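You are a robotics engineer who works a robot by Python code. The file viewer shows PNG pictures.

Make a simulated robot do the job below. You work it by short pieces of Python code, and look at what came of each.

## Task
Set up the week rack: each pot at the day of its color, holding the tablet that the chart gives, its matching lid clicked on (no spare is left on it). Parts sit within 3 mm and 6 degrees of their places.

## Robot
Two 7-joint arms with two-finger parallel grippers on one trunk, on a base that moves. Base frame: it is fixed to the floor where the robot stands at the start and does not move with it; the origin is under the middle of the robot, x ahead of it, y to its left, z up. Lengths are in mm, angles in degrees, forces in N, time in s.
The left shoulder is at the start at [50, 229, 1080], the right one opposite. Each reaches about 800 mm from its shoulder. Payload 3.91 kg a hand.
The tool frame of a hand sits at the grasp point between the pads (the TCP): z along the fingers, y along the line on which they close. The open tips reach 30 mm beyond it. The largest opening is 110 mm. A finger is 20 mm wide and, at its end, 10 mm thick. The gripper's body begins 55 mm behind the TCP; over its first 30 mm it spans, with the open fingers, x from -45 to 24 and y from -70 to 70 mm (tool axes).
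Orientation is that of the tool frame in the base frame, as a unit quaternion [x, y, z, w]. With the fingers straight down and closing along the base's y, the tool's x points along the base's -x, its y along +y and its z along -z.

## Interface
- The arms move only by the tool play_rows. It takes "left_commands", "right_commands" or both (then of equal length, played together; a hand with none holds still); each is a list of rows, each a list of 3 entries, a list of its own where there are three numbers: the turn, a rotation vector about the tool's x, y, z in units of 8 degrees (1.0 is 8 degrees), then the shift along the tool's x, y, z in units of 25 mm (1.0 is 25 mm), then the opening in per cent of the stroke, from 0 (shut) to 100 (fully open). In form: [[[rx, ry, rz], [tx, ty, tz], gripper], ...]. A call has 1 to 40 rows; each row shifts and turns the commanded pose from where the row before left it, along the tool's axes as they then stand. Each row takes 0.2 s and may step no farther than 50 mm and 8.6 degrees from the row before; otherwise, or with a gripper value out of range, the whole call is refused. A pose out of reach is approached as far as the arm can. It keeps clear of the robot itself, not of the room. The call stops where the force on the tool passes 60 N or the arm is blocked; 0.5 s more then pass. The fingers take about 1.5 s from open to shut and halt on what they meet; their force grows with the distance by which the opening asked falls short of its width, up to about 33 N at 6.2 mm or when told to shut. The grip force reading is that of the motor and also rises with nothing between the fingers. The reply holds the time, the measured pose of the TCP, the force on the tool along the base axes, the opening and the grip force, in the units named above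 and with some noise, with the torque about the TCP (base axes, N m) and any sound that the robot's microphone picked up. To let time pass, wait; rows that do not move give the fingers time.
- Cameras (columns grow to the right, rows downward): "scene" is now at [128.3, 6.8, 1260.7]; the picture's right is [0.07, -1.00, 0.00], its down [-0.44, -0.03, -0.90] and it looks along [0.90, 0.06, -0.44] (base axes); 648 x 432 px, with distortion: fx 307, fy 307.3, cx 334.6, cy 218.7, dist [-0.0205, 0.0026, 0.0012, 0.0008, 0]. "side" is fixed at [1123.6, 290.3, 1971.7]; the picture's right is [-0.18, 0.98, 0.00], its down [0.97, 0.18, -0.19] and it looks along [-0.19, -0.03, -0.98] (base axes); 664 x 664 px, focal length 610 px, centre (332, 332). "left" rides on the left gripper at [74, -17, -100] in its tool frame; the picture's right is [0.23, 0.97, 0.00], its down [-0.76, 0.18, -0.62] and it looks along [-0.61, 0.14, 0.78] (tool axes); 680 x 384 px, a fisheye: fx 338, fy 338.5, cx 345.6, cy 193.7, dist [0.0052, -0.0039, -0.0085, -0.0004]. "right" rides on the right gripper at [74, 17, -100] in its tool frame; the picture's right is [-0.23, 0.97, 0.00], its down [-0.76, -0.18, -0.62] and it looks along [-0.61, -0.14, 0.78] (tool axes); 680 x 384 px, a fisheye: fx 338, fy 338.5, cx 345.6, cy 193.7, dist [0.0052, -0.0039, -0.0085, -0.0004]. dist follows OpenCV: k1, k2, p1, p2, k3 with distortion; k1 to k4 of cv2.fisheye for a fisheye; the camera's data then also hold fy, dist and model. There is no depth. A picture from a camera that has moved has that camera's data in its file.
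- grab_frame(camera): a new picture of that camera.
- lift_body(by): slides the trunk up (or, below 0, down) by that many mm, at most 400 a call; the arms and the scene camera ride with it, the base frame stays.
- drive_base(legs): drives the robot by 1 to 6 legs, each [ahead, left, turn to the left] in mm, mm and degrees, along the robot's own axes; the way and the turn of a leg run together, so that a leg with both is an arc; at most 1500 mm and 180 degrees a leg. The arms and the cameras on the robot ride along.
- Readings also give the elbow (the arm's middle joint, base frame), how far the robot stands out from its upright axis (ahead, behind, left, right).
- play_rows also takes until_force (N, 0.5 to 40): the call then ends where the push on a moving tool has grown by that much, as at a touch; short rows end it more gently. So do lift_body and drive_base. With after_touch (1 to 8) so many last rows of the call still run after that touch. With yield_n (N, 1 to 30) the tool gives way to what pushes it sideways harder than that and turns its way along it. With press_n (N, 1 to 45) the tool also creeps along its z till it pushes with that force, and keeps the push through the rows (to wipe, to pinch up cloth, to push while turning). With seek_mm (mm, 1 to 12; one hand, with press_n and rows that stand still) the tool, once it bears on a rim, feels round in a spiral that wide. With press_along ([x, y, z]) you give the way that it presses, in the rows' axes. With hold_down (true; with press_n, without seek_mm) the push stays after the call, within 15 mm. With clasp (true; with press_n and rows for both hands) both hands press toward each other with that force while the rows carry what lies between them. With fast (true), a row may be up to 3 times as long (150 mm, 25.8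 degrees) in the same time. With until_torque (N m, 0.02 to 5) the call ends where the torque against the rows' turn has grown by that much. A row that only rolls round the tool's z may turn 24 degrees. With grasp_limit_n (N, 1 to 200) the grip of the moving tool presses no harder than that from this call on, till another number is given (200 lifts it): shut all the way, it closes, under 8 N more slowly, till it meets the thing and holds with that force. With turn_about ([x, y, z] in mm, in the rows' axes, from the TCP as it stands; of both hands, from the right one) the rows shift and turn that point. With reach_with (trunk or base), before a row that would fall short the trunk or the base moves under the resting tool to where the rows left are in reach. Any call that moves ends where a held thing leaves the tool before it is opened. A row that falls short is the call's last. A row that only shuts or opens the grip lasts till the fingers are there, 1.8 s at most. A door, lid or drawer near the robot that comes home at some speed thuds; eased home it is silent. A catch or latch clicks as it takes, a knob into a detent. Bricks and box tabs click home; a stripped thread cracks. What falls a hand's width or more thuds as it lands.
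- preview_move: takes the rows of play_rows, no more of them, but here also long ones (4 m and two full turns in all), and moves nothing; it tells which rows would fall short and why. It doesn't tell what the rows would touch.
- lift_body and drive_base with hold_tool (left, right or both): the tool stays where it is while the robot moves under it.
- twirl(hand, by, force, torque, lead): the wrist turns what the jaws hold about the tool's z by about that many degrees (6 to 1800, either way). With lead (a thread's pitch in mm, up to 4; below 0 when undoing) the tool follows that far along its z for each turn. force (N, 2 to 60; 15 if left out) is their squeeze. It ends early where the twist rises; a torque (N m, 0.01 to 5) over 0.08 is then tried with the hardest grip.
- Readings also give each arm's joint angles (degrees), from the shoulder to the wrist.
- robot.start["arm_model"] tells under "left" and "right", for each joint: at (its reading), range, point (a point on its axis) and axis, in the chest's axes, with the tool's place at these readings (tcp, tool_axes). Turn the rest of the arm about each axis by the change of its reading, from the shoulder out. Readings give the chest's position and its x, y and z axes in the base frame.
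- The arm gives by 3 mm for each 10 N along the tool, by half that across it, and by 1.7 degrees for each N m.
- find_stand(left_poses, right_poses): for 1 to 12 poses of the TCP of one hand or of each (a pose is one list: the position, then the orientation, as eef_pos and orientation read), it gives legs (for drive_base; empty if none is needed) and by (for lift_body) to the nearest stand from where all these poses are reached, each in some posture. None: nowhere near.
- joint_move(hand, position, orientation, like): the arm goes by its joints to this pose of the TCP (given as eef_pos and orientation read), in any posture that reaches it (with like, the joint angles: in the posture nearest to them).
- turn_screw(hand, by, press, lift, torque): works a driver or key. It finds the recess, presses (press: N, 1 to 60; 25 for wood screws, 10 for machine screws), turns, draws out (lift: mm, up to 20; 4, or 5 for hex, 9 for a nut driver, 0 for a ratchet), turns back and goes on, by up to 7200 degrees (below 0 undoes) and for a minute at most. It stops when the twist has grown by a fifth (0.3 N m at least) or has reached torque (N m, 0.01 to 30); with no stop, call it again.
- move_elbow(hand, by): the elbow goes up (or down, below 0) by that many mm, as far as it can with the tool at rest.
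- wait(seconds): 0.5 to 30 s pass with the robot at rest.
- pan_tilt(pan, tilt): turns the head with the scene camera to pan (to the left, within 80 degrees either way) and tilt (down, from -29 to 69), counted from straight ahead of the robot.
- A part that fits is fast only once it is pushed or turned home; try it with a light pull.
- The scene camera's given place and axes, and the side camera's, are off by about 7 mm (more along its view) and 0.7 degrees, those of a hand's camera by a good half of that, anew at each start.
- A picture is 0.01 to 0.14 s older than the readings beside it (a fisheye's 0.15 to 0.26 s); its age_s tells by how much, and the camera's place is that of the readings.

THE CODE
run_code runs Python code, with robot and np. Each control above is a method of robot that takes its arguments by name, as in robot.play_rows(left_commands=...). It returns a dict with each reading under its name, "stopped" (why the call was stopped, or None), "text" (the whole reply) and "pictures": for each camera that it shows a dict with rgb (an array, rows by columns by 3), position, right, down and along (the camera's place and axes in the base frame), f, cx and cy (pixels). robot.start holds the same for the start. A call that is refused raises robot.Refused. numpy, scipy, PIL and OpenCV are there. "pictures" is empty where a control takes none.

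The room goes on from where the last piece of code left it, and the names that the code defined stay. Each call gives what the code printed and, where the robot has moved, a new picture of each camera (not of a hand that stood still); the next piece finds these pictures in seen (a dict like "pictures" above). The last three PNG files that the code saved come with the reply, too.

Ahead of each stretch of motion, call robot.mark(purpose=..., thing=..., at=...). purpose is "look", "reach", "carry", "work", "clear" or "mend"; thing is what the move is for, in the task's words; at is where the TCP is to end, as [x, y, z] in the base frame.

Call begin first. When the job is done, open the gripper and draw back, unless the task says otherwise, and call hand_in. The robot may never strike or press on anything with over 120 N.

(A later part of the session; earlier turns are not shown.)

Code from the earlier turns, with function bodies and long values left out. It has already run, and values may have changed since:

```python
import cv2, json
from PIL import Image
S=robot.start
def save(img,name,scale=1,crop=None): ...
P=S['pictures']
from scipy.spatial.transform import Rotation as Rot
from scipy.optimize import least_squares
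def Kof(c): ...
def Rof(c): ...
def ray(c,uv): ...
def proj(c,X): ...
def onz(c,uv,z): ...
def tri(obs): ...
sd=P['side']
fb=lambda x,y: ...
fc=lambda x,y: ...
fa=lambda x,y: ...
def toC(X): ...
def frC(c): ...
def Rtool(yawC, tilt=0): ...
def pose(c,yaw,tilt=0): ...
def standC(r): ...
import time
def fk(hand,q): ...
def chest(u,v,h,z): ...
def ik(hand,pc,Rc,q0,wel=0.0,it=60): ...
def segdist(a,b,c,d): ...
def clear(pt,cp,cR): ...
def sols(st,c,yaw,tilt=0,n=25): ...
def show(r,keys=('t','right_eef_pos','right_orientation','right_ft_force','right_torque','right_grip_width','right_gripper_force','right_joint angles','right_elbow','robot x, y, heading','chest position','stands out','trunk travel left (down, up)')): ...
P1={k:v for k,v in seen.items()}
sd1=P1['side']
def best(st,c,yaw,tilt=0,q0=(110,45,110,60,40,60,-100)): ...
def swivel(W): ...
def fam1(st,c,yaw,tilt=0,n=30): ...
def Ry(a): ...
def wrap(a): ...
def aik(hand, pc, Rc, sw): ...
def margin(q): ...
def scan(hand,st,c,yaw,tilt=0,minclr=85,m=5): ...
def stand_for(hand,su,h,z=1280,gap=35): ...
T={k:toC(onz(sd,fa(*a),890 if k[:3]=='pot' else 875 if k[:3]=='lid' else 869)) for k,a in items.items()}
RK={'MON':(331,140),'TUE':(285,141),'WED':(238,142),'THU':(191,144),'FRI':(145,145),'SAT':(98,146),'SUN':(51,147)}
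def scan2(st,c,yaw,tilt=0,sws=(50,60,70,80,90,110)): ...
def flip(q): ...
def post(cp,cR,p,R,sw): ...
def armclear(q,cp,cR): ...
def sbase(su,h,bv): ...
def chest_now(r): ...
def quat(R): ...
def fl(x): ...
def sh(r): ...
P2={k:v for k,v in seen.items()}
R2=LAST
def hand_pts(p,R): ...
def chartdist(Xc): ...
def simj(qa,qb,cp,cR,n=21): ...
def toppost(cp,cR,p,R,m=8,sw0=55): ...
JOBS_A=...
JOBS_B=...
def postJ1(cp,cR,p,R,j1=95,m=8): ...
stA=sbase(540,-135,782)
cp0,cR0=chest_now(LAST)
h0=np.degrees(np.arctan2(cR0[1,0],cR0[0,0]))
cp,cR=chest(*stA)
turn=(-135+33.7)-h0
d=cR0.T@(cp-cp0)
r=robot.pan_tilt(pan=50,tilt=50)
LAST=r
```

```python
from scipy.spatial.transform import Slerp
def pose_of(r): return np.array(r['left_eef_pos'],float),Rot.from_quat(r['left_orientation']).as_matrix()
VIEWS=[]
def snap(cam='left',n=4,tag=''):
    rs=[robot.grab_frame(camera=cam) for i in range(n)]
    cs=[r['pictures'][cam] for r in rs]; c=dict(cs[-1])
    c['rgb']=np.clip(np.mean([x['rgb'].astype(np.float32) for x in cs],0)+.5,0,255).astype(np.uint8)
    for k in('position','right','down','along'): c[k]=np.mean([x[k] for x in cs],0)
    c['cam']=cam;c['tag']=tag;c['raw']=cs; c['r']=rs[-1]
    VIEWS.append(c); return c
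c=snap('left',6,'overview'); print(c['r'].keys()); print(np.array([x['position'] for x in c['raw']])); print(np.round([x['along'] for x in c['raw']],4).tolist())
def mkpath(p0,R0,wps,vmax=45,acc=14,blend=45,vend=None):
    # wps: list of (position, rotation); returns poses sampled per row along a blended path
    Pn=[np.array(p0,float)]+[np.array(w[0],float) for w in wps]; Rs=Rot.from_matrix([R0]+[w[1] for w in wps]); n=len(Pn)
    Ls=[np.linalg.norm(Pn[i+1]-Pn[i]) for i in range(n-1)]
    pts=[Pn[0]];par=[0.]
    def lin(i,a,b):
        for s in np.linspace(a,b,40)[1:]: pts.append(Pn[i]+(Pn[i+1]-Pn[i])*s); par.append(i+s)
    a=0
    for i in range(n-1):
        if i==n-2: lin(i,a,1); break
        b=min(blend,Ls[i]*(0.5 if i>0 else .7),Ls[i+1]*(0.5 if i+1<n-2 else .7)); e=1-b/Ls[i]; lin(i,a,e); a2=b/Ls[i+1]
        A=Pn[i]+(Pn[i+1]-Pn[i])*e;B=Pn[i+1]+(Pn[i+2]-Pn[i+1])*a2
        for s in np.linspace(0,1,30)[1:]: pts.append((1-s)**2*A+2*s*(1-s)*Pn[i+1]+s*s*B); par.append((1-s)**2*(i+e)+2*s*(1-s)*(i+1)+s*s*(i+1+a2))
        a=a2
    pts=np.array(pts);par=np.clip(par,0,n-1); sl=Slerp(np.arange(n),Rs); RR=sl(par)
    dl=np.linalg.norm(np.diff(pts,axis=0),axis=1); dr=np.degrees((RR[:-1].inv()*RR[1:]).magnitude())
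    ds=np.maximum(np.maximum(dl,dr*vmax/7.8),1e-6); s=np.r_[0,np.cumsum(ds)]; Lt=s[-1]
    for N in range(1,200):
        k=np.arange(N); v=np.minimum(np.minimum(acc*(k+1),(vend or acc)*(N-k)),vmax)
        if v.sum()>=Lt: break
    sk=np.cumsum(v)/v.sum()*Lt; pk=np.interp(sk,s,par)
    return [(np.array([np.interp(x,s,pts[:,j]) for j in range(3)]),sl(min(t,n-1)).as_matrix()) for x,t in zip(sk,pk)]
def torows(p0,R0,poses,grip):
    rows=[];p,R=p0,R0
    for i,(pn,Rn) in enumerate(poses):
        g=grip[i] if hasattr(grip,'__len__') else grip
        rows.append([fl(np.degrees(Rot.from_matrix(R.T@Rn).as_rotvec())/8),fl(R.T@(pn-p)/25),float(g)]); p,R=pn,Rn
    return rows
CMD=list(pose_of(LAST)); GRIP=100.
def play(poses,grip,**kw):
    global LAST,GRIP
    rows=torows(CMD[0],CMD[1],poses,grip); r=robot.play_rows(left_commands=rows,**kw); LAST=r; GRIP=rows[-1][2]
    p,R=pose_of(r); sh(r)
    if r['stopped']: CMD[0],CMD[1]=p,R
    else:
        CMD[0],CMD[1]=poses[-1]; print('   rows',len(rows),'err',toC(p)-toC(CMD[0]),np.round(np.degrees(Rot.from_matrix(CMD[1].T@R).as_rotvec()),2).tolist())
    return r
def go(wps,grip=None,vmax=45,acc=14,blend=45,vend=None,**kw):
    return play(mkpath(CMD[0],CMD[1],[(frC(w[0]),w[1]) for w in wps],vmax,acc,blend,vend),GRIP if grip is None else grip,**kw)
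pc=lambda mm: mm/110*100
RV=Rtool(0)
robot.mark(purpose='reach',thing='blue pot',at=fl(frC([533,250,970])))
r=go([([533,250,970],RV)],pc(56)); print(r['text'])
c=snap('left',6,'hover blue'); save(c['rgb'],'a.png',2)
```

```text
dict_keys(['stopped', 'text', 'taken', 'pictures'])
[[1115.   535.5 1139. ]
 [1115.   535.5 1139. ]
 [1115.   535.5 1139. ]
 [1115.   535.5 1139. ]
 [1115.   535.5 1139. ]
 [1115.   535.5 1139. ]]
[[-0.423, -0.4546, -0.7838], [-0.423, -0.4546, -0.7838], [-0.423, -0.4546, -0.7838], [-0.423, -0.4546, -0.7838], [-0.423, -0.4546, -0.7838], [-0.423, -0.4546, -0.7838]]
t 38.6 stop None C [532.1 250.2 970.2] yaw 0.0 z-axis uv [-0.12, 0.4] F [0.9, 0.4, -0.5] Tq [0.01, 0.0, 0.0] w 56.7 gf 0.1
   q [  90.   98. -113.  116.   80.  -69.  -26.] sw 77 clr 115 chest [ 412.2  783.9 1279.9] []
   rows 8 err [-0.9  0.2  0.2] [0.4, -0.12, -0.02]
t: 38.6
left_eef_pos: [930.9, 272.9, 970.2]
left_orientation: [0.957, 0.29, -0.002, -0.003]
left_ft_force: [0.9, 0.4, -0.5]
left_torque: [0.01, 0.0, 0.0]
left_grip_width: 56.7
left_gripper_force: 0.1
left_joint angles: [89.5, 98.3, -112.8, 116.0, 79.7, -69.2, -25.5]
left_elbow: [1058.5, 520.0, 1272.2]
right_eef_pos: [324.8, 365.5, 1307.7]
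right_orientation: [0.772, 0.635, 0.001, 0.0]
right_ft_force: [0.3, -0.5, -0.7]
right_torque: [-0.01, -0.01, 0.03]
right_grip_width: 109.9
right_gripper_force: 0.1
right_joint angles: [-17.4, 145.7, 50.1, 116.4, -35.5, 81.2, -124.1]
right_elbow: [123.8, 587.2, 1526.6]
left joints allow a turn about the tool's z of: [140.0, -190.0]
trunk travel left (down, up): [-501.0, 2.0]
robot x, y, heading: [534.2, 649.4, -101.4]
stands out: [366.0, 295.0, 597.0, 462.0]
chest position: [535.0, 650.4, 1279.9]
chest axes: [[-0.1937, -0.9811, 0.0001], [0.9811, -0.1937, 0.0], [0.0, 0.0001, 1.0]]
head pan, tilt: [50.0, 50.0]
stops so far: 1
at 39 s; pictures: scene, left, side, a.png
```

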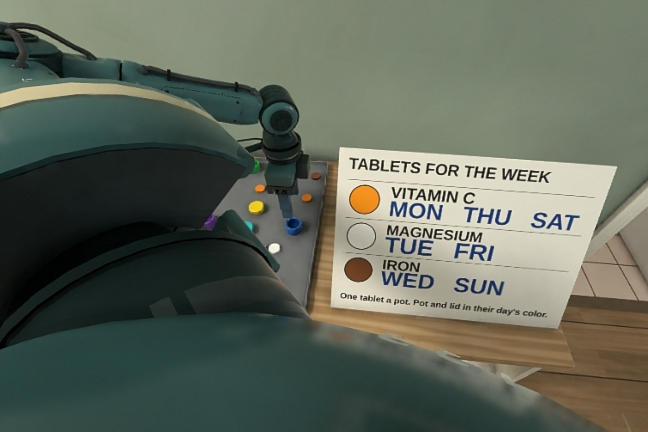

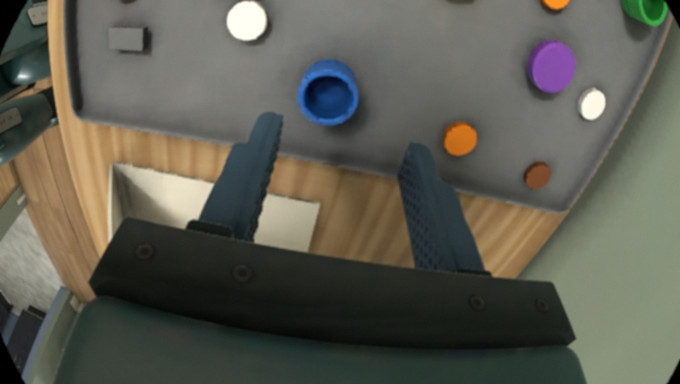

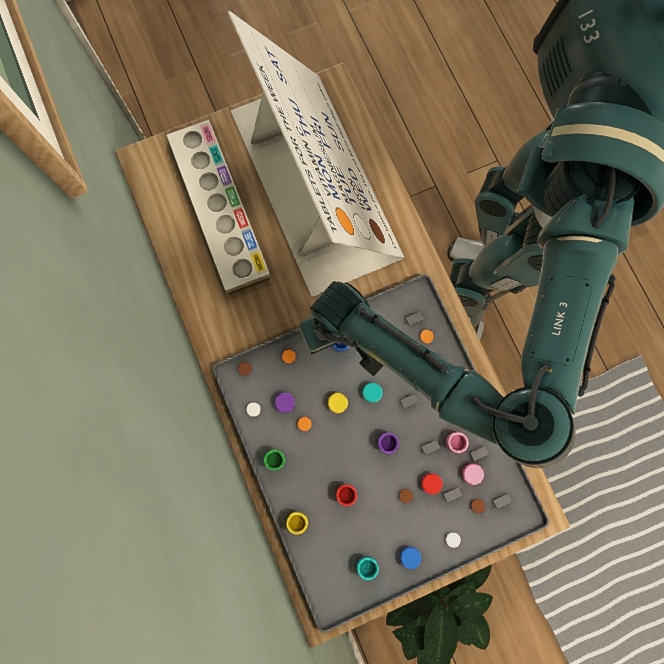

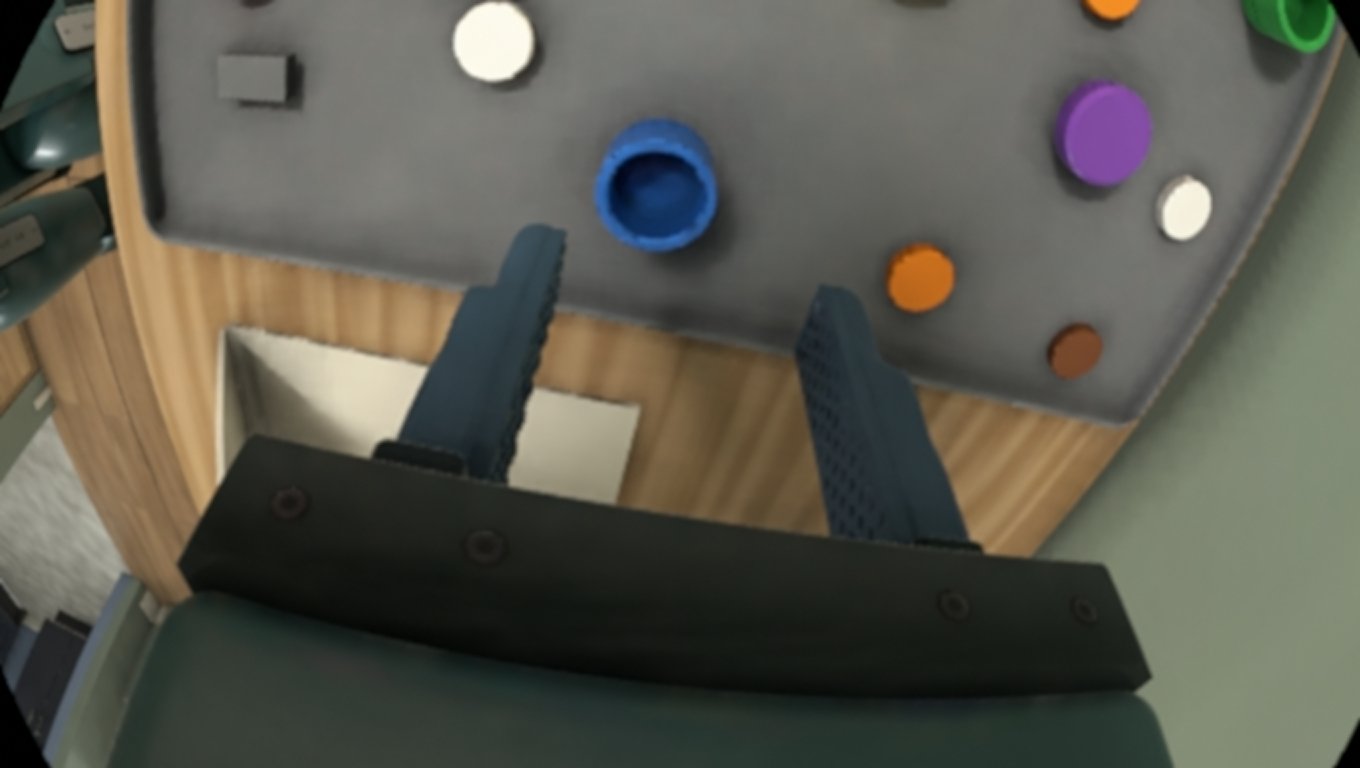

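```python
cH=VIEWS[-1]; cO=VIEWS[-2]
print(np.abs(cH['raw'][0]['rgb'].astype(int)-cH['raw'][1]['rgb']).mean())
def gam(a,g=0.6): return (255*(a/255.)**g).astype(np.uint8)
def toolcam(c,r):
    p,R=pose_of(r); return R.T@(c['position']-p),R.T@Rof(c)
print(toolcam(cH,LAST)); print(np.round(toolcam(cH,LAST)[1],4).tolist())
print(toolcam(P2['left'],R2)[0],np.round(toolcam(P2['left'],R2)[1],4).tolist())
print(toolcam(P['left'],S)[0],np.round(toolcam(P['left'],S)[1],4).tolist())
def draw(c,curves,crop,scale,name,g=0.6,pts=None):
    a=cv2.resize(gam(c['rgb'],g)[crop[1]:crop[3],crop[0]:crop[2]],None,fx=scale,fy=scale,interpolation=cv2.INTER_CUBIC)
    tf=lambda uv:((np.atleast_2d(uv)-crop[:2]+.5)*scale-.5)
    for X in curves:
        cv2.polylines(a,[np.round(tf(proj(c,X))*16).astype(np.int32)],False,(255,0,255),1,cv2.LINE_AA,4)
    if pts is not None:
        for q in tf(pts): cv2.circle(a,(int(round(q[0])),int(round(q[1]))),2,(0,255,0),-1)
    if name: Image.fromarray(a).save(name)
    return a
def fingers(p,R,w):
    o=[]
    for s in(-1,1):
        y=s*w/2
        o.append(p+np.array([[10,y,z] for z in np.linspace(-30,30,10)]+[[-10,y,z] for z in np.linspace(30,-30,10)])@R.T)
        o.append(p+np.array([[10,y,30],[10,y+s*10,30],[10,y+s*10,10]])@R.T)
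    return o
p,R=pose_of(LAST)
draw(cH,fingers(p,R,56.7),(210,50,490,260),5,'a.png')
p2,R2_=pose_of(R2)
a=draw(P2['left'],fingers(p2,R2_,110),(140,85,260,225),5,None); b=draw(P2['left'],fingers(p2,R2_,110),(420,135,540,275),5,None); Image.fromarray(np.hstack([a,b])).save('b.png')
```

```text
3.3063406352124183
(array([  74.2,  -16.4, -101.3]), array([[ 0.2, -0.8, -0.6],
       [ 1. ,  0.2,  0.1],
       [-0. , -0.6,  0.8]]))
[[0.2268, -0.7614, -0.6074], [0.9739, 0.1752, 0.1442], [-0.0034, -0.6242, 0.7812]]
[ 75.3 -15.6 -98.4] [[0.2272, -0.7636, -0.6044], [0.9738, 0.1778, 0.1415], [-0.0006, -0.6207, 0.784]]
[  72.1  -17.2 -100.3] [[0.2258, -0.761, -0.6082], [0.9742, 0.1769, 0.1404], [0.0007, -0.6242, 0.7813]]
at 39 s; pictures: a.png, b.png
```

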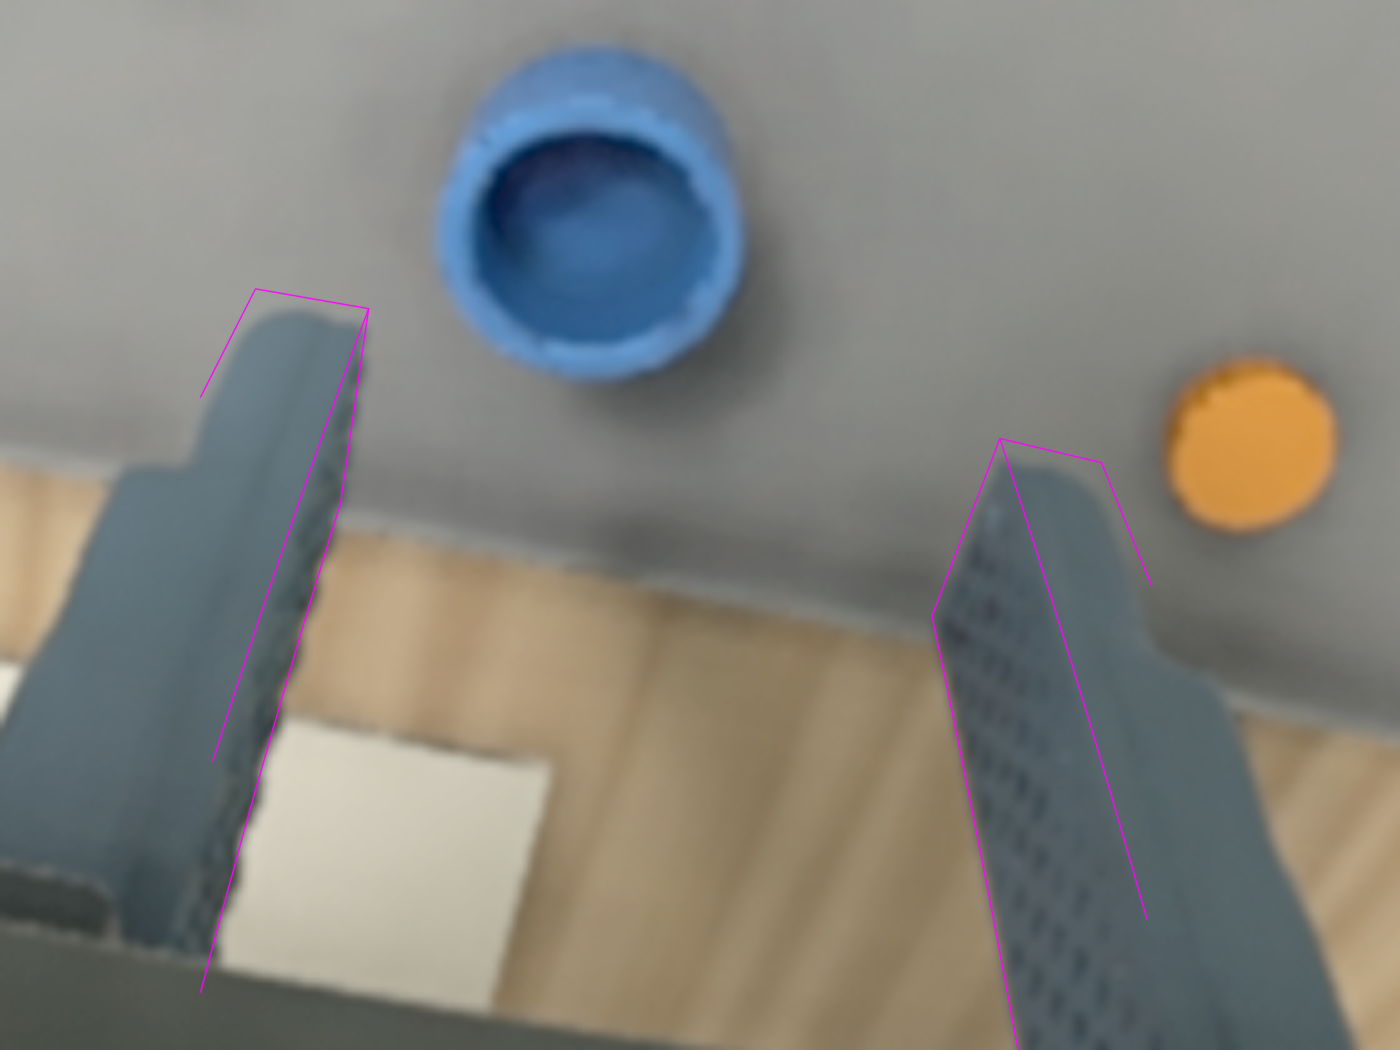

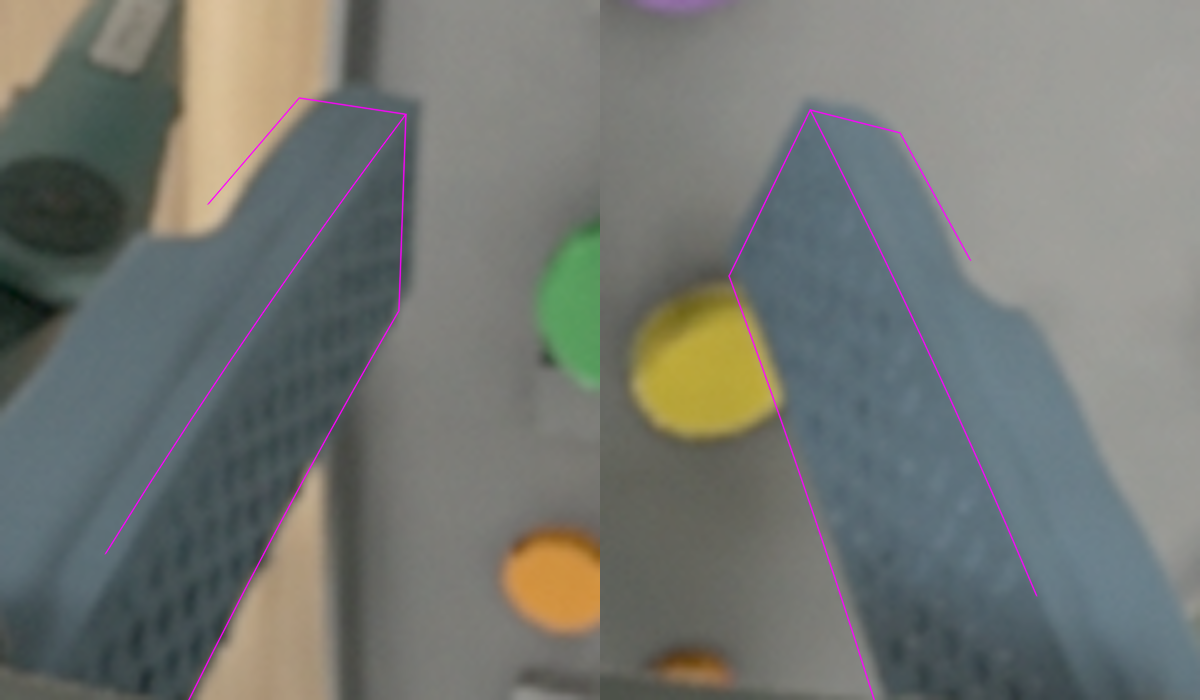

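```python
from scipy.ndimage import map_coordinates, gaussian_filter1d
TC0=np.array([74.,-17,-100]); RC0=Rof({'right':[0.2266,0.974,0],'down':[-0.7608,0.177,-0.6243],'along':[-0.608,0.1415,0.7812]})
def mkcam(c,pos,Rm):
    d={k:c[k] for k in('f','cx','cy','fy','dist','model','rgb') if k in c}; d['position']=pos; d['right'],d['down'],d['along']=Rm[:,0],Rm[:,1],Rm[:,2]; d['Rm']=Rm; return d
_Rof=Rof
def Rof(c): return c['Rm'] if 'Rm' in c else _Rof(c)
def proj(c,X):
    X=np.array(X,float).reshape(-1,3); Y=(X-c['position'])@Rof(c); m=c.get('model'); fy=c.get('fy',c['f'])
    if m=='fisheye':
        r=np.hypot(Y[:,0],Y[:,1]); th=np.arctan2(r,Y[:,2]); k=c['dist']; s=th*(1+k[0]*th**2+k[1]*th**4+k[2]*th**6+k[3]*th**8)/np.maximum(r,1e-9); x,y=s*Y[:,0],s*Y[:,1]
    else:
        x,y=Y[:,0]/Y[:,2],Y[:,1]/Y[:,2]
        if m=='radial':
            k1,k2,p1,p2,k3=c['dist']; r2=x*x+y*y; s=1+k1*r2+k2*r2**2+k3*r2**3
            x,y=x*s+2*p1*x*y+p2*(r2+2*x*x),y*s+p1*(r2+2*y*y)+2*p2*x*y
    uv=np.c_[c['f']*x+c['cx'],fy*y+c['cy']]
    return uv[0] if len(uv)==1 else uv
TH=np.linspace(0,2*np.pi,121)
def circ(C,r,Rm=None,th=TH):
    L=np.c_[r*np.cos(th),r*np.sin(th),0*th]
    return np.array(C)+(L if Rm is None else L@Rm.T)
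def support(c,X,N):
    uv=proj(c,X); D=uv@N.T; i=D.argmax(0); return uv[i],D.max(0)
def sample(img,Q):
    return np.stack([map_coordinates(img[...,k].astype(np.float32),[Q[...,1],Q[...,0]],order=1,mode='nearest') for k in range(3)],-1)
def edges(c,X,kind='chroma',rng_=3.0,nd=48,hue=None):
    # silhouette edge points of the convex hull of X; returns normals, points, strength, inside and outside colours
    a=np.linspace(0,2*np.pi,nd,endpoint=False); N=np.c_[np.cos(a),np.sin(a)]; Q,_=support(c,X,N)
    t=np.arange(-rng_-2,rng_+2.01,0.25); G=Q[:,None]+N[:,None]*t[None,:,None]; H,W=c['rgb'].shape[:2]
    ok=(G[...,0].min(1)>1)&(G[...,0].max(1)<W-2)&(G[...,1].min(1)>1)&(G[...,1].max(1)<H-2)
    Tn=np.c_[-N[:,1],N[:,0]]; I=sum(sample(c['rgb'],G+Tn[:,None]*o) for o in(-.7,0,.7))/3
    if not ok.any(): return N[ok],Q[ok],np.zeros(0),None,None
    bg=np.median(I[ok,-1],0); bg/=np.linalg.norm(bg)
    if kind=='chroma':
        fg=np.median(I[ok,2],0); w=fg-bg*(fg@bg); w/=np.linalg.norm(w); s=I@w
    elif kind=='bright': s=I.mean(-1)
    else: s=-I.mean(-1)
    g=-gaussian_filter1d(s,2.0,axis=1,order=1)*4; g2=g[:,8:-8]; j=g2.argmax(1)+8; ii=np.arange(nd)
    den=g[ii,j-1]-2*g[ii,j]+g[ii,j+1]; off=np.where(den<0,.5*(g[ii,j-1]-g[ii,j+1])/np.minimum(den,-1e-6),0).clip(-.5,.5)
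    tt=t[j]+off*.25; ok&=(j>8)&(j<len(t)-9); st=g[ii,j]
    return N[ok],(Q+N*tt[:,None])[ok],st[ok],I[ok,2],I[ok,-1]
GEO=dict(zt=864.,rp=18.,hp=27.,rl=18.,l0=5.,l1=12.,rt=12.5,ht=5.)
def cyl(k,xy,G):
    if k[:3]=='pot': r,z0,z1=G['rp'],0,G['hp']
    elif k[:3]=='lid': r,z0,z1=G['rl'],G['l0'],G['l1']
    else: r,z0,z1=G['rt'],0,G['ht']
    return np.r_[circ([*xy,G['zt']+z0],r),circ([*xy,G['zt']+z1],r)]
XY={k:frC(T[k])[:2] for k in T}
sdA=dict(sd); sdA['rgb']=((sd['rgb'].astype(int)+sd1['rgb'])//2).astype(np.uint8)
scN=snap('scene',4,'scene A')
pO,RO=pose_of(robot.start) # placeholder
BV=[dict(c=sdA,cam='side',names=list(T)),
 dict(c=P1['scene'],cam='scene',names=[k for k in T if k not in('pot_blue','or1','br1','wh1')]),
 dict(c=P2['scene'],cam='scene',names=[k for k in T if k not in('lid_red','lid_blue','pot_teal')]),
 dict(c=scN,cam='scene',names=['lid_yellow','or1','br1','wh1','or2']),
 dict(c=P1['right'],cam='right',names=[k for k in T if k not in('pot_yellow','pot_red','or3')]),
 dict(c=P2['right'],cam='right',names=['wh1','pot_blue','lid_teal','lid_yellow','lid_purple','or2','pot_purple','pot_red','pot_green','pot_yellow','br2','lid_red']),
 dict(c=P2['left'],cam='left',pose=pose_of(R2),names=['pot_pink','lid_green','or3','wh1','lid_teal','pot_purple','br2','pot_red','pot_yellow','pot_green']),
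 dict(c=cO,cam='left',pose=(np.array([1063.2,481.8,1040.1]),Rot.from_quat([0.956,0.293,0.002,-0.001]).as_matrix()),names=['pot_pink','lid_green','or3','wh1','lid_teal','pot_purple','br2','pot_red','pot_yellow','pot_green']),
 dict(c=cH,cam='left',pose=pose_of(LAST),names=['pot_blue','wh1','or1','br1','lid_purple','wh2'])]
CAL={k:np.zeros(6) for k in('side','scene','right','left')}
for b in BV: b['d']=np.zeros(6)
rv=lambda d:Rot.from_rotvec(np.radians(d)).as_matrix()
def viewcam(b,cal=None,d=None):
    cal=CAL[b['cam']] if cal is None else cal; d=b['d'] if d is None else d
    if b['cam']=='left':
        p,R=b['pose']; p=p+d[:3]; R=R@rv(d[3:]); return mkcam(b['c'],p+R@(TC0+cal[:3]),R@RC0@rv(cal[3:]))
    Rm=_Rof(b['c']); return mkcam(b['c'],b['c']['position']+Rm@cal[:3]+d[:3],Rm@rv(cal[3:]+d[3:]))
FP=[([10,-28.35,30],(283.0,115.0)),([10,28.35,30],(410.6,142.6)),([-10,28.35,30],(396.0,173.6)),([10,-55,30],(223.4,105.0)),([10,55,30],(460.8,154.6)),([-10,55,30],(445.2,185.6))]
def ba(rng_,nfev=12):
    global PADW
    names=list(XY); gk=list(GEO); cams=list(CAL); obs=[]
    for bi,b in enumerate(BV):
        c=viewcam(b)
        for k in b['names']:
            N,Q,st,_,_=edges(c,cyl(k,XY[k],GEO),'bright' if k[:2]=='wh' else 'chroma',rng_,24)
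            if len(N)<10: continue
            m=st>0.35*np.median(st); obs.append((bi,k,N[m],(N*Q).sum(1)[m]))
    x0=np.r_[np.concatenate([XY[k] for k in names]),[GEO[k] for k in gk],np.concatenate([CAL[k] for k in cams]),np.concatenate([b['d'] for b in BV]),9.,np.zeros(4)]
    def un(x):
        i=2*len(names); xy=dict(zip(names,x[:i].reshape(-1,2))); G=dict(zip(gk,x[i:i+len(gk)])); i+=len(gk)
        cal=dict(zip(cams,x[i:i+24].reshape(-1,6))); i+=24; ds=x[i:i+6*len(BV)].reshape(-1,6); return xy,G,cal,ds,x[-5],dict(zip(cams,x[-4:]))
    def f(x,split=False):
        xy,G,cal,ds,pw,bias=un(x); cs=[viewcam(b,cal[b['cam']],ds[i]) for i,b in enumerate(BV)]; cy={k:cyl(k,xy[k],G)[::2] for k in names}
        r=[(support(cs[bi],cy[k],N)[1]+bias[BV[bi]['cam']]-m)/0.6 for bi,k,N,m in obs]
        if split: return r
        r=[2*np.arcsinh(a/2) for a in r]
        for k in cams: r.append(cal[k]/(np.r_[[5,5,8],[.5]*3] if k in('side','scene') else np.r_[[3]*3,[.35]*3])); r.append([bias[k]/.15])
        for i,b in enumerate(BV): r.append(ds[i]/(np.r_[[.4]*3,[.12]*3] if b['cam']=='left' else np.r_[[1e-2]*6] if b['cam']=='side' else np.r_[[1.3]*3,[.15]*3]))
        ct=mkcam(cH,TC0+cal['left'][:3],RC0@rv(cal['left'][3:]))
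        r.append(((proj(ct,[[np.sign(X[0])*pw,X[1],X[2]] for X,_ in FP])-[u for _,u in FP])/.8).ravel())
        return np.concatenate(r)
    s=least_squares(f,x0,max_nfev=nfev,x_scale='jac'); xy,G,cal,ds,PADW,bias=un(s.x)
    XY.update(xy);GEO.update(G);CAL.update(cal)
    for b,d in zip(BV,ds): b['d']=d
    r=f(s.x,True)
    print('rms/view',[round(float(.6*np.sqrt(np.mean(np.concatenate([a for a,o in zip(r,obs) if o[0]==i])**2))),2) for i in range(len(BV))],'fing',s.fun[-12:])
    cov=np.linalg.pinv(s.jac.T@s.jac); sig=un(np.sqrt(np.diag(cov)))
    print({k:(round(v,2),round(sig[1][k],2)) for k,v in GEO.items()},PADW,bias); print({k:np.round(v,2).tolist() for k,v in CAL.items()},'sig left',np.round(sig[2]['left'],2).tolist())
t=time.time(); ba(7,6); print(time.time()-t)
```

```text
rms/view [0.39, 0.34, 0.49, 0.25, 0.93, 1.4, 2.83, 3.18, 4.29] fing [ 0.5  0.4 -2.  -0.9  0.3  1.4  0.8 -0.  -0.2  0.1  0.8 -0.5]
{'zt': (np.float64(854.19), np.float64(0.9)), 'rp': (np.float64(17.67), np.float64(0.12)), 'hp': (np.float64(20.52), np.float64(0.34)), 'rl': (np.float64(17.91), np.float64(0.13)), 'l0': (np.float64(6.17), np.float64(0.31)), 'l1': (np.float64(9.39), np.float64(0.35)), 'rt': (np.float64(12.17), np.float64(0.12)), 'ht': (np.float64(1.53), np.float64(0.35))} 9.202778872091141 {'side': np.float64(0.1800725154135068), 'scene': np.float64(-0.09623685645189503), 'right': np.float64(-0.327221167514693), 'left': np.float64(-0.13617216815436514)}
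{'side': [-2.55, -0.54, -10.12, -0.11, 0.04, -0.02], 'scene': [8.93, 3.79, 4.11, -0.11, -0.35, -0.54], 'right': [-7.35, -1.34, 7.84, -0.29, 0.06, -0.33], 'left': [-1.38, -0.73, -1.9, 1.04, 0.78, -0.03]} sig left [0.46, 0.41, 0.52, 0.14, 0.13, 0.1]
13.195568561553955
at 39 s; pictures: none, as the robot has not moved
```

```python
GEO.update(dict(zt=864.,rp=18.,hp=24.,rl=18.,l0=5.,l1=11.,rt=12.3,ht=5.)); XY.update({k:frC(T[k])[:2] for k in T})
for k in CAL: CAL[k]=np.zeros(6)
for b in BV: b['d']=np.zeros(6)
HUE={'blue':(100,120),'purple':(125,148),'pink':(152,175),'green':(50,75),'red':(174,5),'yellow':(22,32),'teal':(80,96),'or':(9,20),'br':(5,16)}
def blob(c,k,uv,rad):
    hsv=cv2.cvtColor(c['rgb'],cv2.COLOR_RGB2HSV); n=k.split('_')[1] if '_' in k else k[:2]
    if n=='wh': m=(hsv[...,2]>170)&(hsv[...,1]<60)
    else:
        a,b=HUE[n]; h=hsv[...,0]; m=((h>=a)&(h<=b) if a<b else (h>=a)|(h<=b))&(hsv[...,1]>(45 if n=='pink' else 120 if n=='blue' else 90))
    nl,lab,st,ce=cv2.connectedComponentsWithStats(cv2.morphologyEx(m.astype(np.uint8),cv2.MORPH_CLOSE,np.ones((3,3),np.uint8)))
    cand=[i for i in range(1,nl) if 0.45<st[i,4]/(np.pi*rad**2)<1.7]
    if not cand: return None
    i=min(cand,key=lambda i:np.linalg.norm(ce[i]-uv))
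    if np.linalg.norm(ce[i]-uv)>30: return None
    ys,xs=np.nonzero(lab==i); M=cv2.moments(cv2.convexHull(np.c_[xs,ys].astype(np.float32))); return np.array([M['m10'],M['m01']])/M['m00']
def hullc(c,X):
    M=cv2.moments(cv2.convexHull(proj(c,X).astype(np.float32))); return np.array([M['m10'],M['m01']])/M['m00'],np.sqrt(M['m00']/np.pi)
PO=[]
for bi,b in enumerate(BV):
    c=viewcam(b); o=[]
    for k in b['names']:
        uv,rad=hullc(c,cyl(k,XY[k],GEO)); m=blob(c,k,uv,rad)
        if m is not None: PO.append((bi,k,m)); o.append(m-uv)
    print(bi,b['cam'],len(o),len(b['names']),np.median(o,0),np.abs(o).max(0))
names=list(XY); cams=list(CAL)
def un(x): return dict(zip(names,x[:46].reshape(-1,2))),x[46],dict(zip(cams,x[47:71].reshape(-1,6))),x[71:].reshape(-1,6)
def f(x):
    xy,zt,cal,ds=un(x); cs=[viewcam(b,cal[b['cam']],ds[i]) for i,b in enumerate(BV)]
    zc=lambda k: 12 if k[:3]=='pot' else 8 if k[:3]=='lid' else 2.5
    r=[np.arcsinh((proj(cs[bi],[*xy[k],zt+zc(k)])-m)/.7) for bi,k,m in PO]
    for k in cams: r.append(cal[k]/(np.r_[[5,5,8],[.5]*3] if k in('side','scene') else np.r_[[3]*3,[.35]*3]))
    for i,b in enumerate(BV): r.append(ds[i]/(np.r_[[.4]*3,[.12]*3] if b['cam']=='left' else np.r_[[1e-2]*6] if b['cam']=='side' else np.r_[[1.3]*3,[.15]*3]))
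    ct=mkcam(cH,TC0+cal['left'][:3],RC0@rv(cal['left'][3:])); r.append(((proj(ct,[[np.sign(X[0])*9.2,X[1],X[2]] for X,_ in FP])-[u for _,u in FP])/.8).ravel())
    return np.concatenate(r)
s=least_squares(f,np.r_[np.concatenate([XY[k] for k in names]),864,np.zeros(24+6*len(BV))],x_scale='jac',max_nfev=40)
xy,zt,cal,ds=un(s.x); XY.update(xy); GEO['zt']=zt; CAL.update(cal)
for b,d in zip(BV,ds): b['d']=d
print(zt,{k:np.round(v,2).tolist() for k,v in CAL.items()},np.sqrt(np.mean(s.fun[:2*len(PO)]**2)))
ba(3.5,6); ba(2.5,6)
draw(viewcam(BV[-1]),[cyl(k,XY[k],GEO) for k in BV[-1]['names']],(200,0,640,210),3,'a.png')
draw(viewcam(BV[-2]),[cyl(k,XY[k],GEO) for k in BV[-2]['names']],(220,0,660,270),3,'b.png')
```

```text
0 side 23 23 [-0.2 -0.1] [1.2 1.5]
1 scene 19 19 [-1.9 -0.1] [3.3 2. ]
2 scene 20 20 [-1.9 -0.1] [4.2 1.7]
3 scene 5 5 [-1.1  0.2] [2.1 0.6]
4 right 19 20 [ 2.3 -0.9] [7.  4.1]
5 right 12 12 [ 4.4 -5.6] [4.5 7.5]
6 left 10 10 [-9.  -3.1] [12.7  7.7]
7 left 10 10 [-9.2 -4.8] [12.   9.2]
8 left 6 6 [-12.3  -4. ] [18.4  6. ]
864.2187176500399 {'side': [1.63, -0.29, -2.72, 0.04, 0.45, 0.56], 'scene': [-0.07, 2.98, -0.31, -0.17, -0.03, -0.0], 'right': [-1.89, -0.64, 6.43, 0.02, -0.14, 0.22], 'left': [1.01, -0.51, -0.33, -0.03, 0.51, -0.12]} 0.28323256424311033
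rms/view [0.41, 0.22, 0.21, 0.2, 0.38, 0.33, 0.34, 0.36, 0.56] fing [ 0.2  0.5 -1.8 -1.   0.3  1.2  0.3  0.1  0.2 -0.2  0.8 -0.8]
{'zt': (np.float64(864.92), np.float64(0.76)), 'rp': (np.float64(17.98), np.float64(0.09)), 'hp': (np.float64(21.65), np.float64(0.24)), 'rl': (np.float64(17.64), np.float64(0.1)), 'l0': (np.float64(4.74), np.float64(0.25)), 'l1': (np.float64(11.57), np.float64(0.25)), 'rt': (np.float64(12.21), np.float64(0.09)), 'ht': (np.float64(3.64), np.float64(0.24))} 9.297318147642953 {'side': np.float64(-0.014669789714015748), 'scene': np.float64(-0.20284540546547647), 'right': np.float64(-0.13419840254573281), 'left': np.float64(-0.14310825200507032)}
{'side': [0.25, 2.14, -5.93, 0.17, 0.49, 0.59], 'scene': [-0.61, 4.76, -0.29, -0.05, 0.04, 0.03], 'right': [-1.81, -1.68, 7.13, -0.04, -0.16, 0.24], 'left': [0.99, -0.62, -0.37, -0.01, 0.55, -0.09]} sig left [0.4, 0.33, 0.5, 0.11, 0.1, 0.09]
rms/view [0.38, 0.21, 0.21, 0.21, 0.36, 0.32, 0.34, 0.36, 0.56] fing [ 0.2  0.5 -1.8 -1.   0.3  1.2  0.3  0.1  0.2 -0.2  0.8 -0.8]
{'zt': (np.float64(865.05), np.float64(0.76)), 'rp': (np.float64(17.99), np.float64(0.09)), 'hp': (np.float64(21.51), np.float64(0.24)), 'rl': (np.float64(17.63), np.float64(0.1)), 'l0': (np.float64(4.69), np.float64(0.25)), 'l1': (np.float64(11.47), np.float64(0.25)), 'rt': (np.float64(12.23), np.float64(0.09)), 'ht': (np.float64(3.45), np.float64(0.24))} 9.298734457249775 {'side': np.float64(-0.008573503324667168), 'scene': np.float64(-0.19173130660740778), 'right': np.float64(-0.11601222964133293), 'left': np.float64(-0.11499218020067951)}
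{'side': [0.36, 2.18, -5.92, 0.18, 0.48, 0.59], 'scene': [-0.69, 4.52, -0.35, -0.07, 0.05, 0.03], 'right': [-1.76, -1.61, 7.13, -0.04, -0.16, 0.23], 'left': [1.02, -0.6, -0.36, -0.02, 0.54, -0.09]} sig left [0.4, 0.33, 0.5, 0.11, 0.1, 0.09]
at 39 s; pictures: a.png, b.png
```

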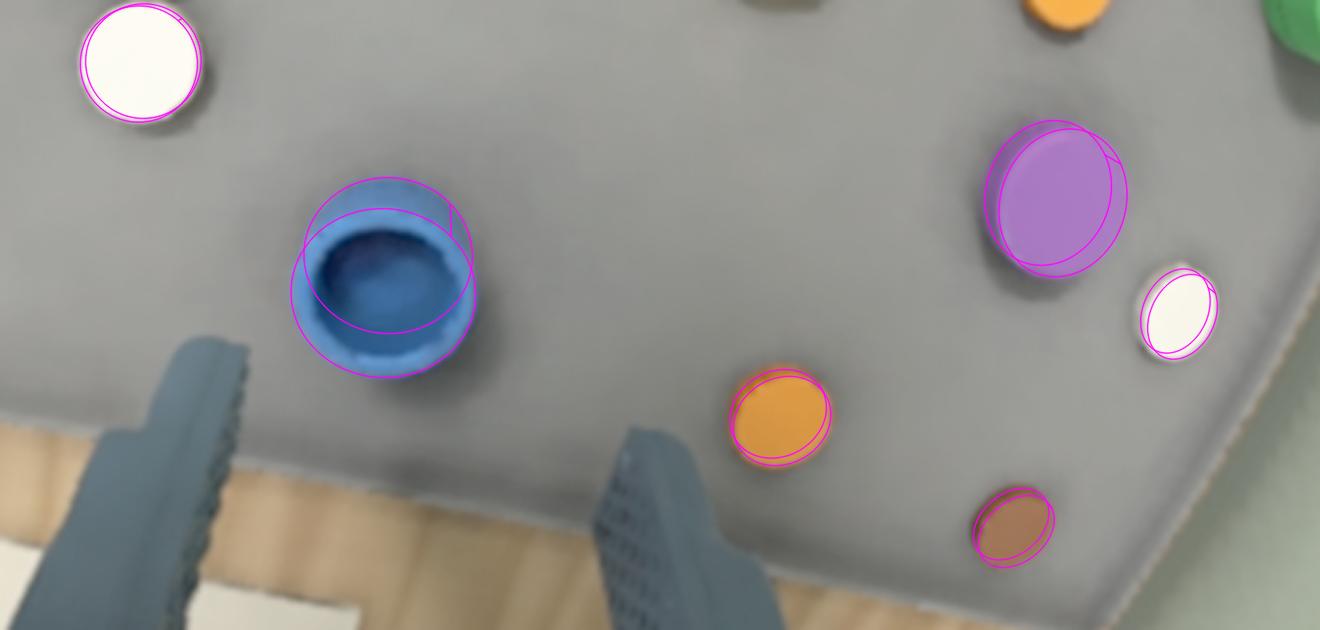

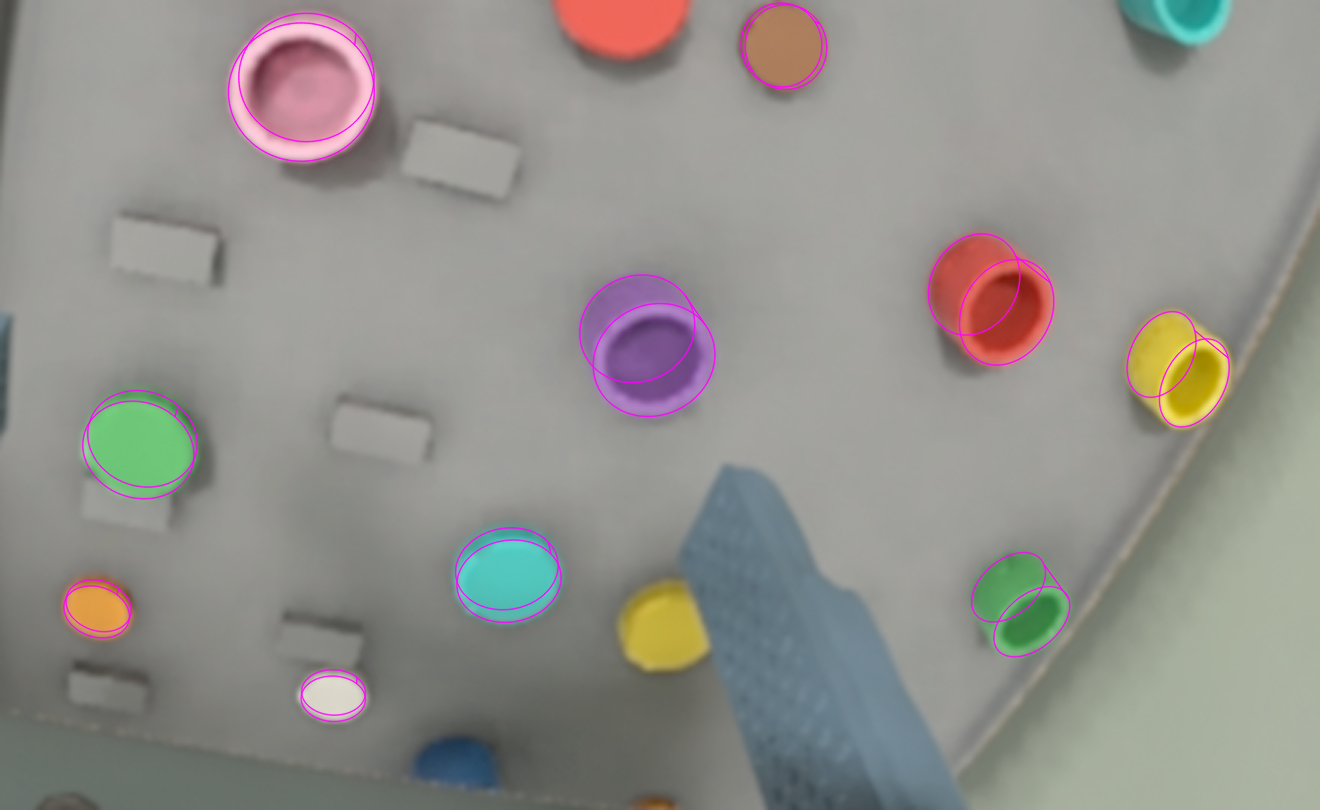

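```python
for k in XY: T[k]=toC([*XY[k],865])
print({k:np.round(v[:2],1).tolist() for k,v in T.items()})
def handcam(c,pose):
    p,R=pose; return mkcam(c,p+R@(TC0+CAL['left'][:3]),R@RC0@rv(CAL['left'][3:]))
def look(tag='',n=5):
    c=snap('left',n,tag); c['pose']=pose_of(LAST); c['w']=LAST['left_grip_width']; c['cmd']=(CMD[0].copy(),CMD[1].copy()); c.pop('raw'); return c,handcam(c,c['pose'])
def fitobj(hc,k,xy0=None,G=None,passes=(5,3,2)):
    G=G or GEO; xy=np.array(XY[k] if xy0 is None else xy0,float)
    for rg in passes:
        N,Q,st,_,_=edges(hc,cyl(k,xy,G),'bright' if k[:2]=='wh' else 'chroma',rg,48); m=st>0.3*np.median(st); N,Q=N[m],Q[m]
        s=least_squares(lambda x:support(hc,cyl(k,x[:2],G),N)[1]+x[2]-(N*Q).sum(1),[*xy,0],loss='soft_l1',f_scale=.4); xy=s.x[:2]
    print('  fit',k,toC([*xy,0])[:2],'moved',toC([*xy,0])[:2]-toC([*XY[k],0])[:2],'n',len(N),'rms %.2f dr %.2f'%(np.sqrt(np.mean(s.fun**2)),s.x[2])); return xy
hc=handcam(cH,pose_of(LAST)); xy=fitobj(hc,'pot_blue')
def off(): return pose_of(LAST)[0]-CMD[0]
tg=np.r_[xy,865+22-7+30]-off()
robot.mark(purpose='reach',thing='blue pot',at=fl(tg))
r=go([(toC(tg),RV)],pc(52),vmax=25,acc=8,vend=5)
c,hc=look('at blue'); fitobj(hc,'pot_blue'); print(CMD[1].T@(np.r_[fitobj(hc,'pot_blue'),887]-pose_of(LAST)[0]))
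r=play([tuple(CMD)],0,grasp_limit_n=14); print(r['text'])
c,hc=look('hold blue'); p,R=pose_of(LAST)
draw(hc,[cyl('pot_blue',p[:2],GEO)],(230,80,450,260),5,'a.png')
```

```text
{'pot_blue': [530.6, 259.6], 'pot_purple': [732.5, 261.4], 'pot_pink': [780.9, 373.8], 'pot_green': [677.3, 65.2], 'pot_red': [783.6, 156.8], 'pot_yellow': [791.6, 59.3], 'pot_teal': [908.6, 139.9], 'lid_purple': [591.3, 121.7], 'lid_yellow': [630.7, 208.5], 'lid_teal': [639.0, 273.6], 'lid_green': [661.2, 400.8], 'lid_red': [827.9, 301.9], 'lid_pink': [842.2, 375.6], 'lid_blue': [924.3, 214.4], 'or1': [516.1, 161.3], 'or2': [640.2, 138.7], 'or3': [585.1, 410.0], 'wh1': [563.5, 317.7], 'wh2': [578.8, 63.9], 'wh3': [929.0, 294.6], 'br1': [504.2, 78.6], 'br2': [828.4, 251.8], 'br3': [895.5, 360.2]}
  fit pot_blue [530.8 259.8] moved [0.2 0.2] n 47 rms 0.15 dr -0.42
t 40.1 stop None C [530.7 258.1 910.5] yaw 0.0 z-axis uv [-0.15, 0.29] F [0.2, -0.3, 0.0] Tq [0.0, 0.0, -0.01] w 52.4 gf 0.1
   q [  83.   93. -119.  112.   75.  -57.  -21.] sw 67 clr 108 chest [ 412.1  783.9 1279.9] []
   rows 6 err [-1.  -1.5  0.7] [0.29, -0.15, -0.02]
  fit pot_blue [530.2 260.2] moved [-0.3  0.6] n 31 rms 0.96 dr 0.39
  fit pot_blue [530.2 260.2] moved [-0.3  0.6] n 31 rms 0.96 dr 0.39
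[-0.5 -2.1 23.5]
t 42.9 stop None C [530.8 258.1 910.5] yaw 0.0 z-axis uv [-0.01, 0.36] F [0.1, 0.2, -0.6] Tq [0.01, -0.01, -0.02] w 0.1 gf 25.9
   q [  83.   93. -119.  112.   75.  -57.  -21.] sw 67 clr 108 chest [ 412.1  783.9 1279.9] []
   rows 1 err [-0.8 -1.5  0.7] [0.36, -0.01, -0.02]
t: 42.9
left_eef_pos: [925.4, 278.8, 910.5]
left_orientation: [0.957, 0.29, -0.001, -0.003]
left_ft_force: [0.1, 0.2, -0.6]
left_mean force: [-0.11, -0.04, -0.03]
left_torque: [0.01, -0.01, -0.02]
left_grip_width: 0.1
left_gripper_force: 25.9
left_joint angles: [82.7, 92.7, -118.7, 112.4, 75.2, -56.9, -21.1]
left_elbow: [1055.8, 493.7, 1269.8]
right_eef_pos: [324.7, 365.4, 1307.6]
right_orientation: [0.772, 0.635, 0.001, 0.0]
right_ft_force: [0.2, 0.5, -0.1]
right_mean force: [0.12, -0.07, -0.18]
right_torque: [0.01, -0.02, -0.03]
right_grip_width: 109.9
right_gripper_force: 0.1
right_joint angles: [-17.4, 145.7, 50.1, 116.4, -35.5, 81.2, -124.1]
right_elbow: [123.8, 587.2, 1526.6]
left joints allow a turn about the tool's z of: [150.0, -190.0]
trunk travel left (down, up): [-501.0, 2.0]
robot x, y, heading: [534.2, 649.4, -101.4]
stands out: [366.0, 295.0, 597.0, 462.0]
chest position: [534.9, 650.3, 1279.9]
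chest axes: [[-0.1937, -0.9811, 0.0], [0.9811, -0.1937, 0.0], [0.0, 0.0, 1.0]]
head pan, tilt: [50.0, 50.0]
stops so far: 1
at 43 s; pictures: scene, left, side, a.png
```

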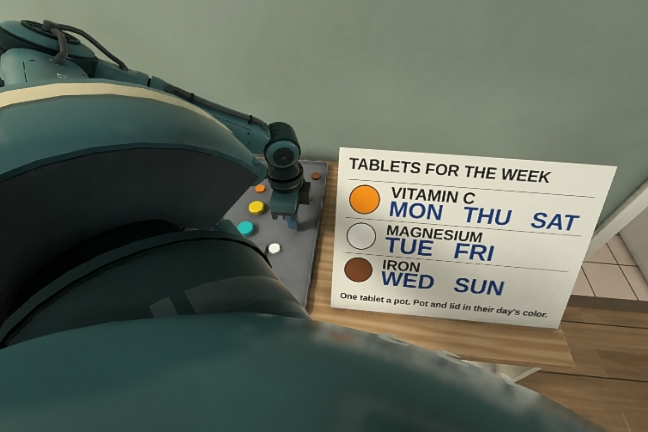

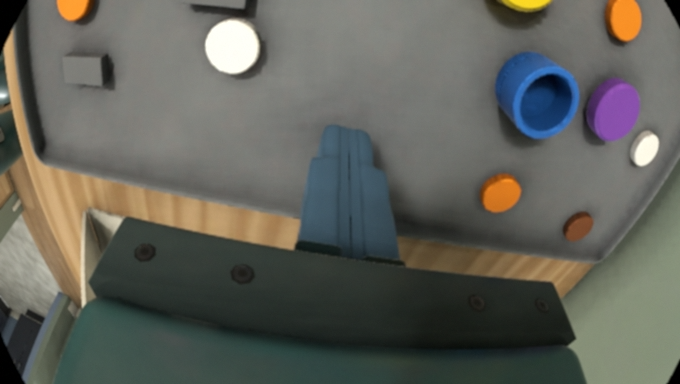

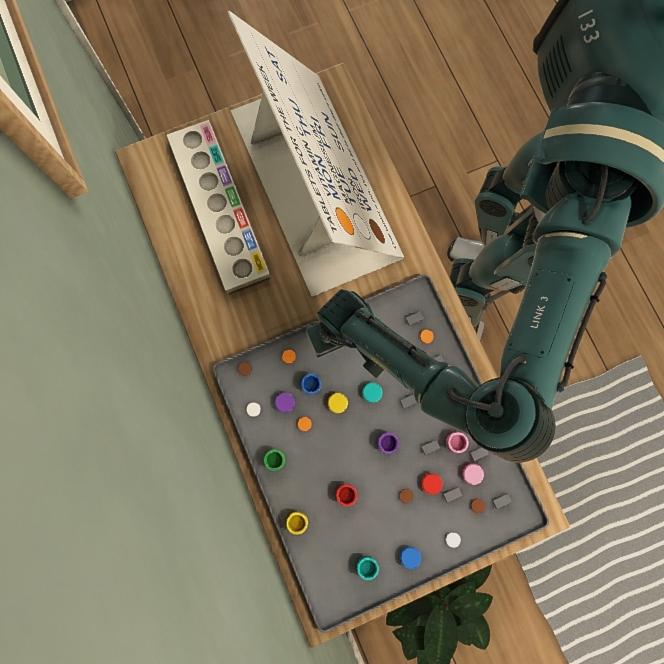

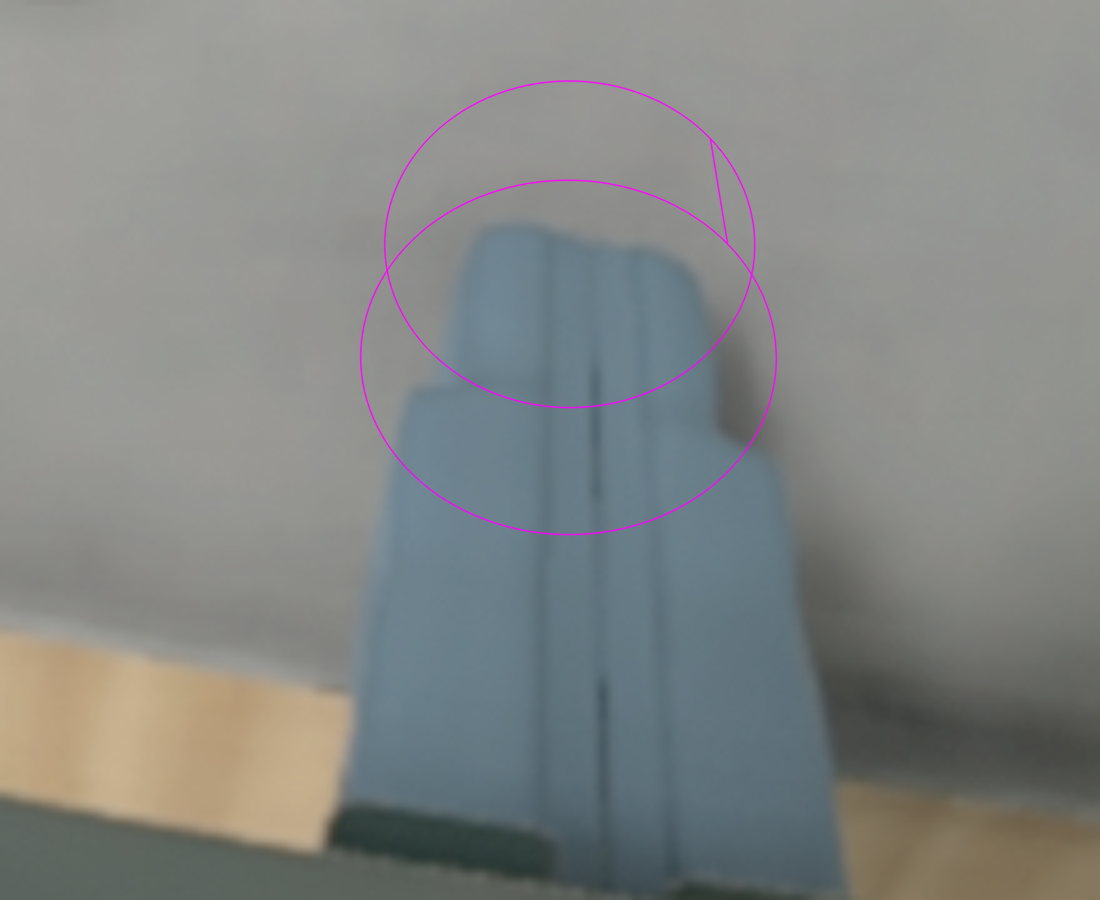

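```python
cA=VIEWS[-2]; hA=handcam(cA,cA['pose']); p,R=cA['pose']
draw(hA,[cyl('pot_blue',XY['pot_blue'],GEO)],(230,80,450,260),5,'a.png',g=0.7)
draw(hA,[],(230,80,450,260),5,'b.png',g=0.7)
cB=VIEWS[-1]; hB=handcam(cB,cB['pose'])
xy=fitobj(hB,'pot_blue',onz(hB,(537,95),876)[:2]); XY['pot_blue']=xy
for k in('wh1','or1','br1','lid_purple','wh2'): fitobj(hB,k)
draw(hB,[cyl(k,XY[k],GEO) for k in('pot_blue','lid_purple','or1','wh2','br1')],(460,30,680,250),5,'c.png',g=0.7)
```

```text
fit pot_blue [579.6 177.2] moved [ 49.1 -82.4] n 48 rms 0.17 dr -0.42
  fit wh1 [562.5 316.1] moved [-1.  -1.5] n 48 rms 0.39 dr -0.19
  fit or1 [515.6 160.3] moved [-0.4 -1. ] n 48 rms 0.58 dr 0.58
  fit br1 [503.8  78.4] moved [-0.4 -0.2] n 48 rms 0.58 dr 0.24
  fit lid_purple [590.2 120.5] moved [-1.1 -1.2] n 48 rms 0.36 dr 0.59
  fit wh2 [577.6  60.4] moved [-1.3 -3.5] n 48 rms 0.62 dr -0.91
at 43 s; pictures: a.png, b.png, c.png
```

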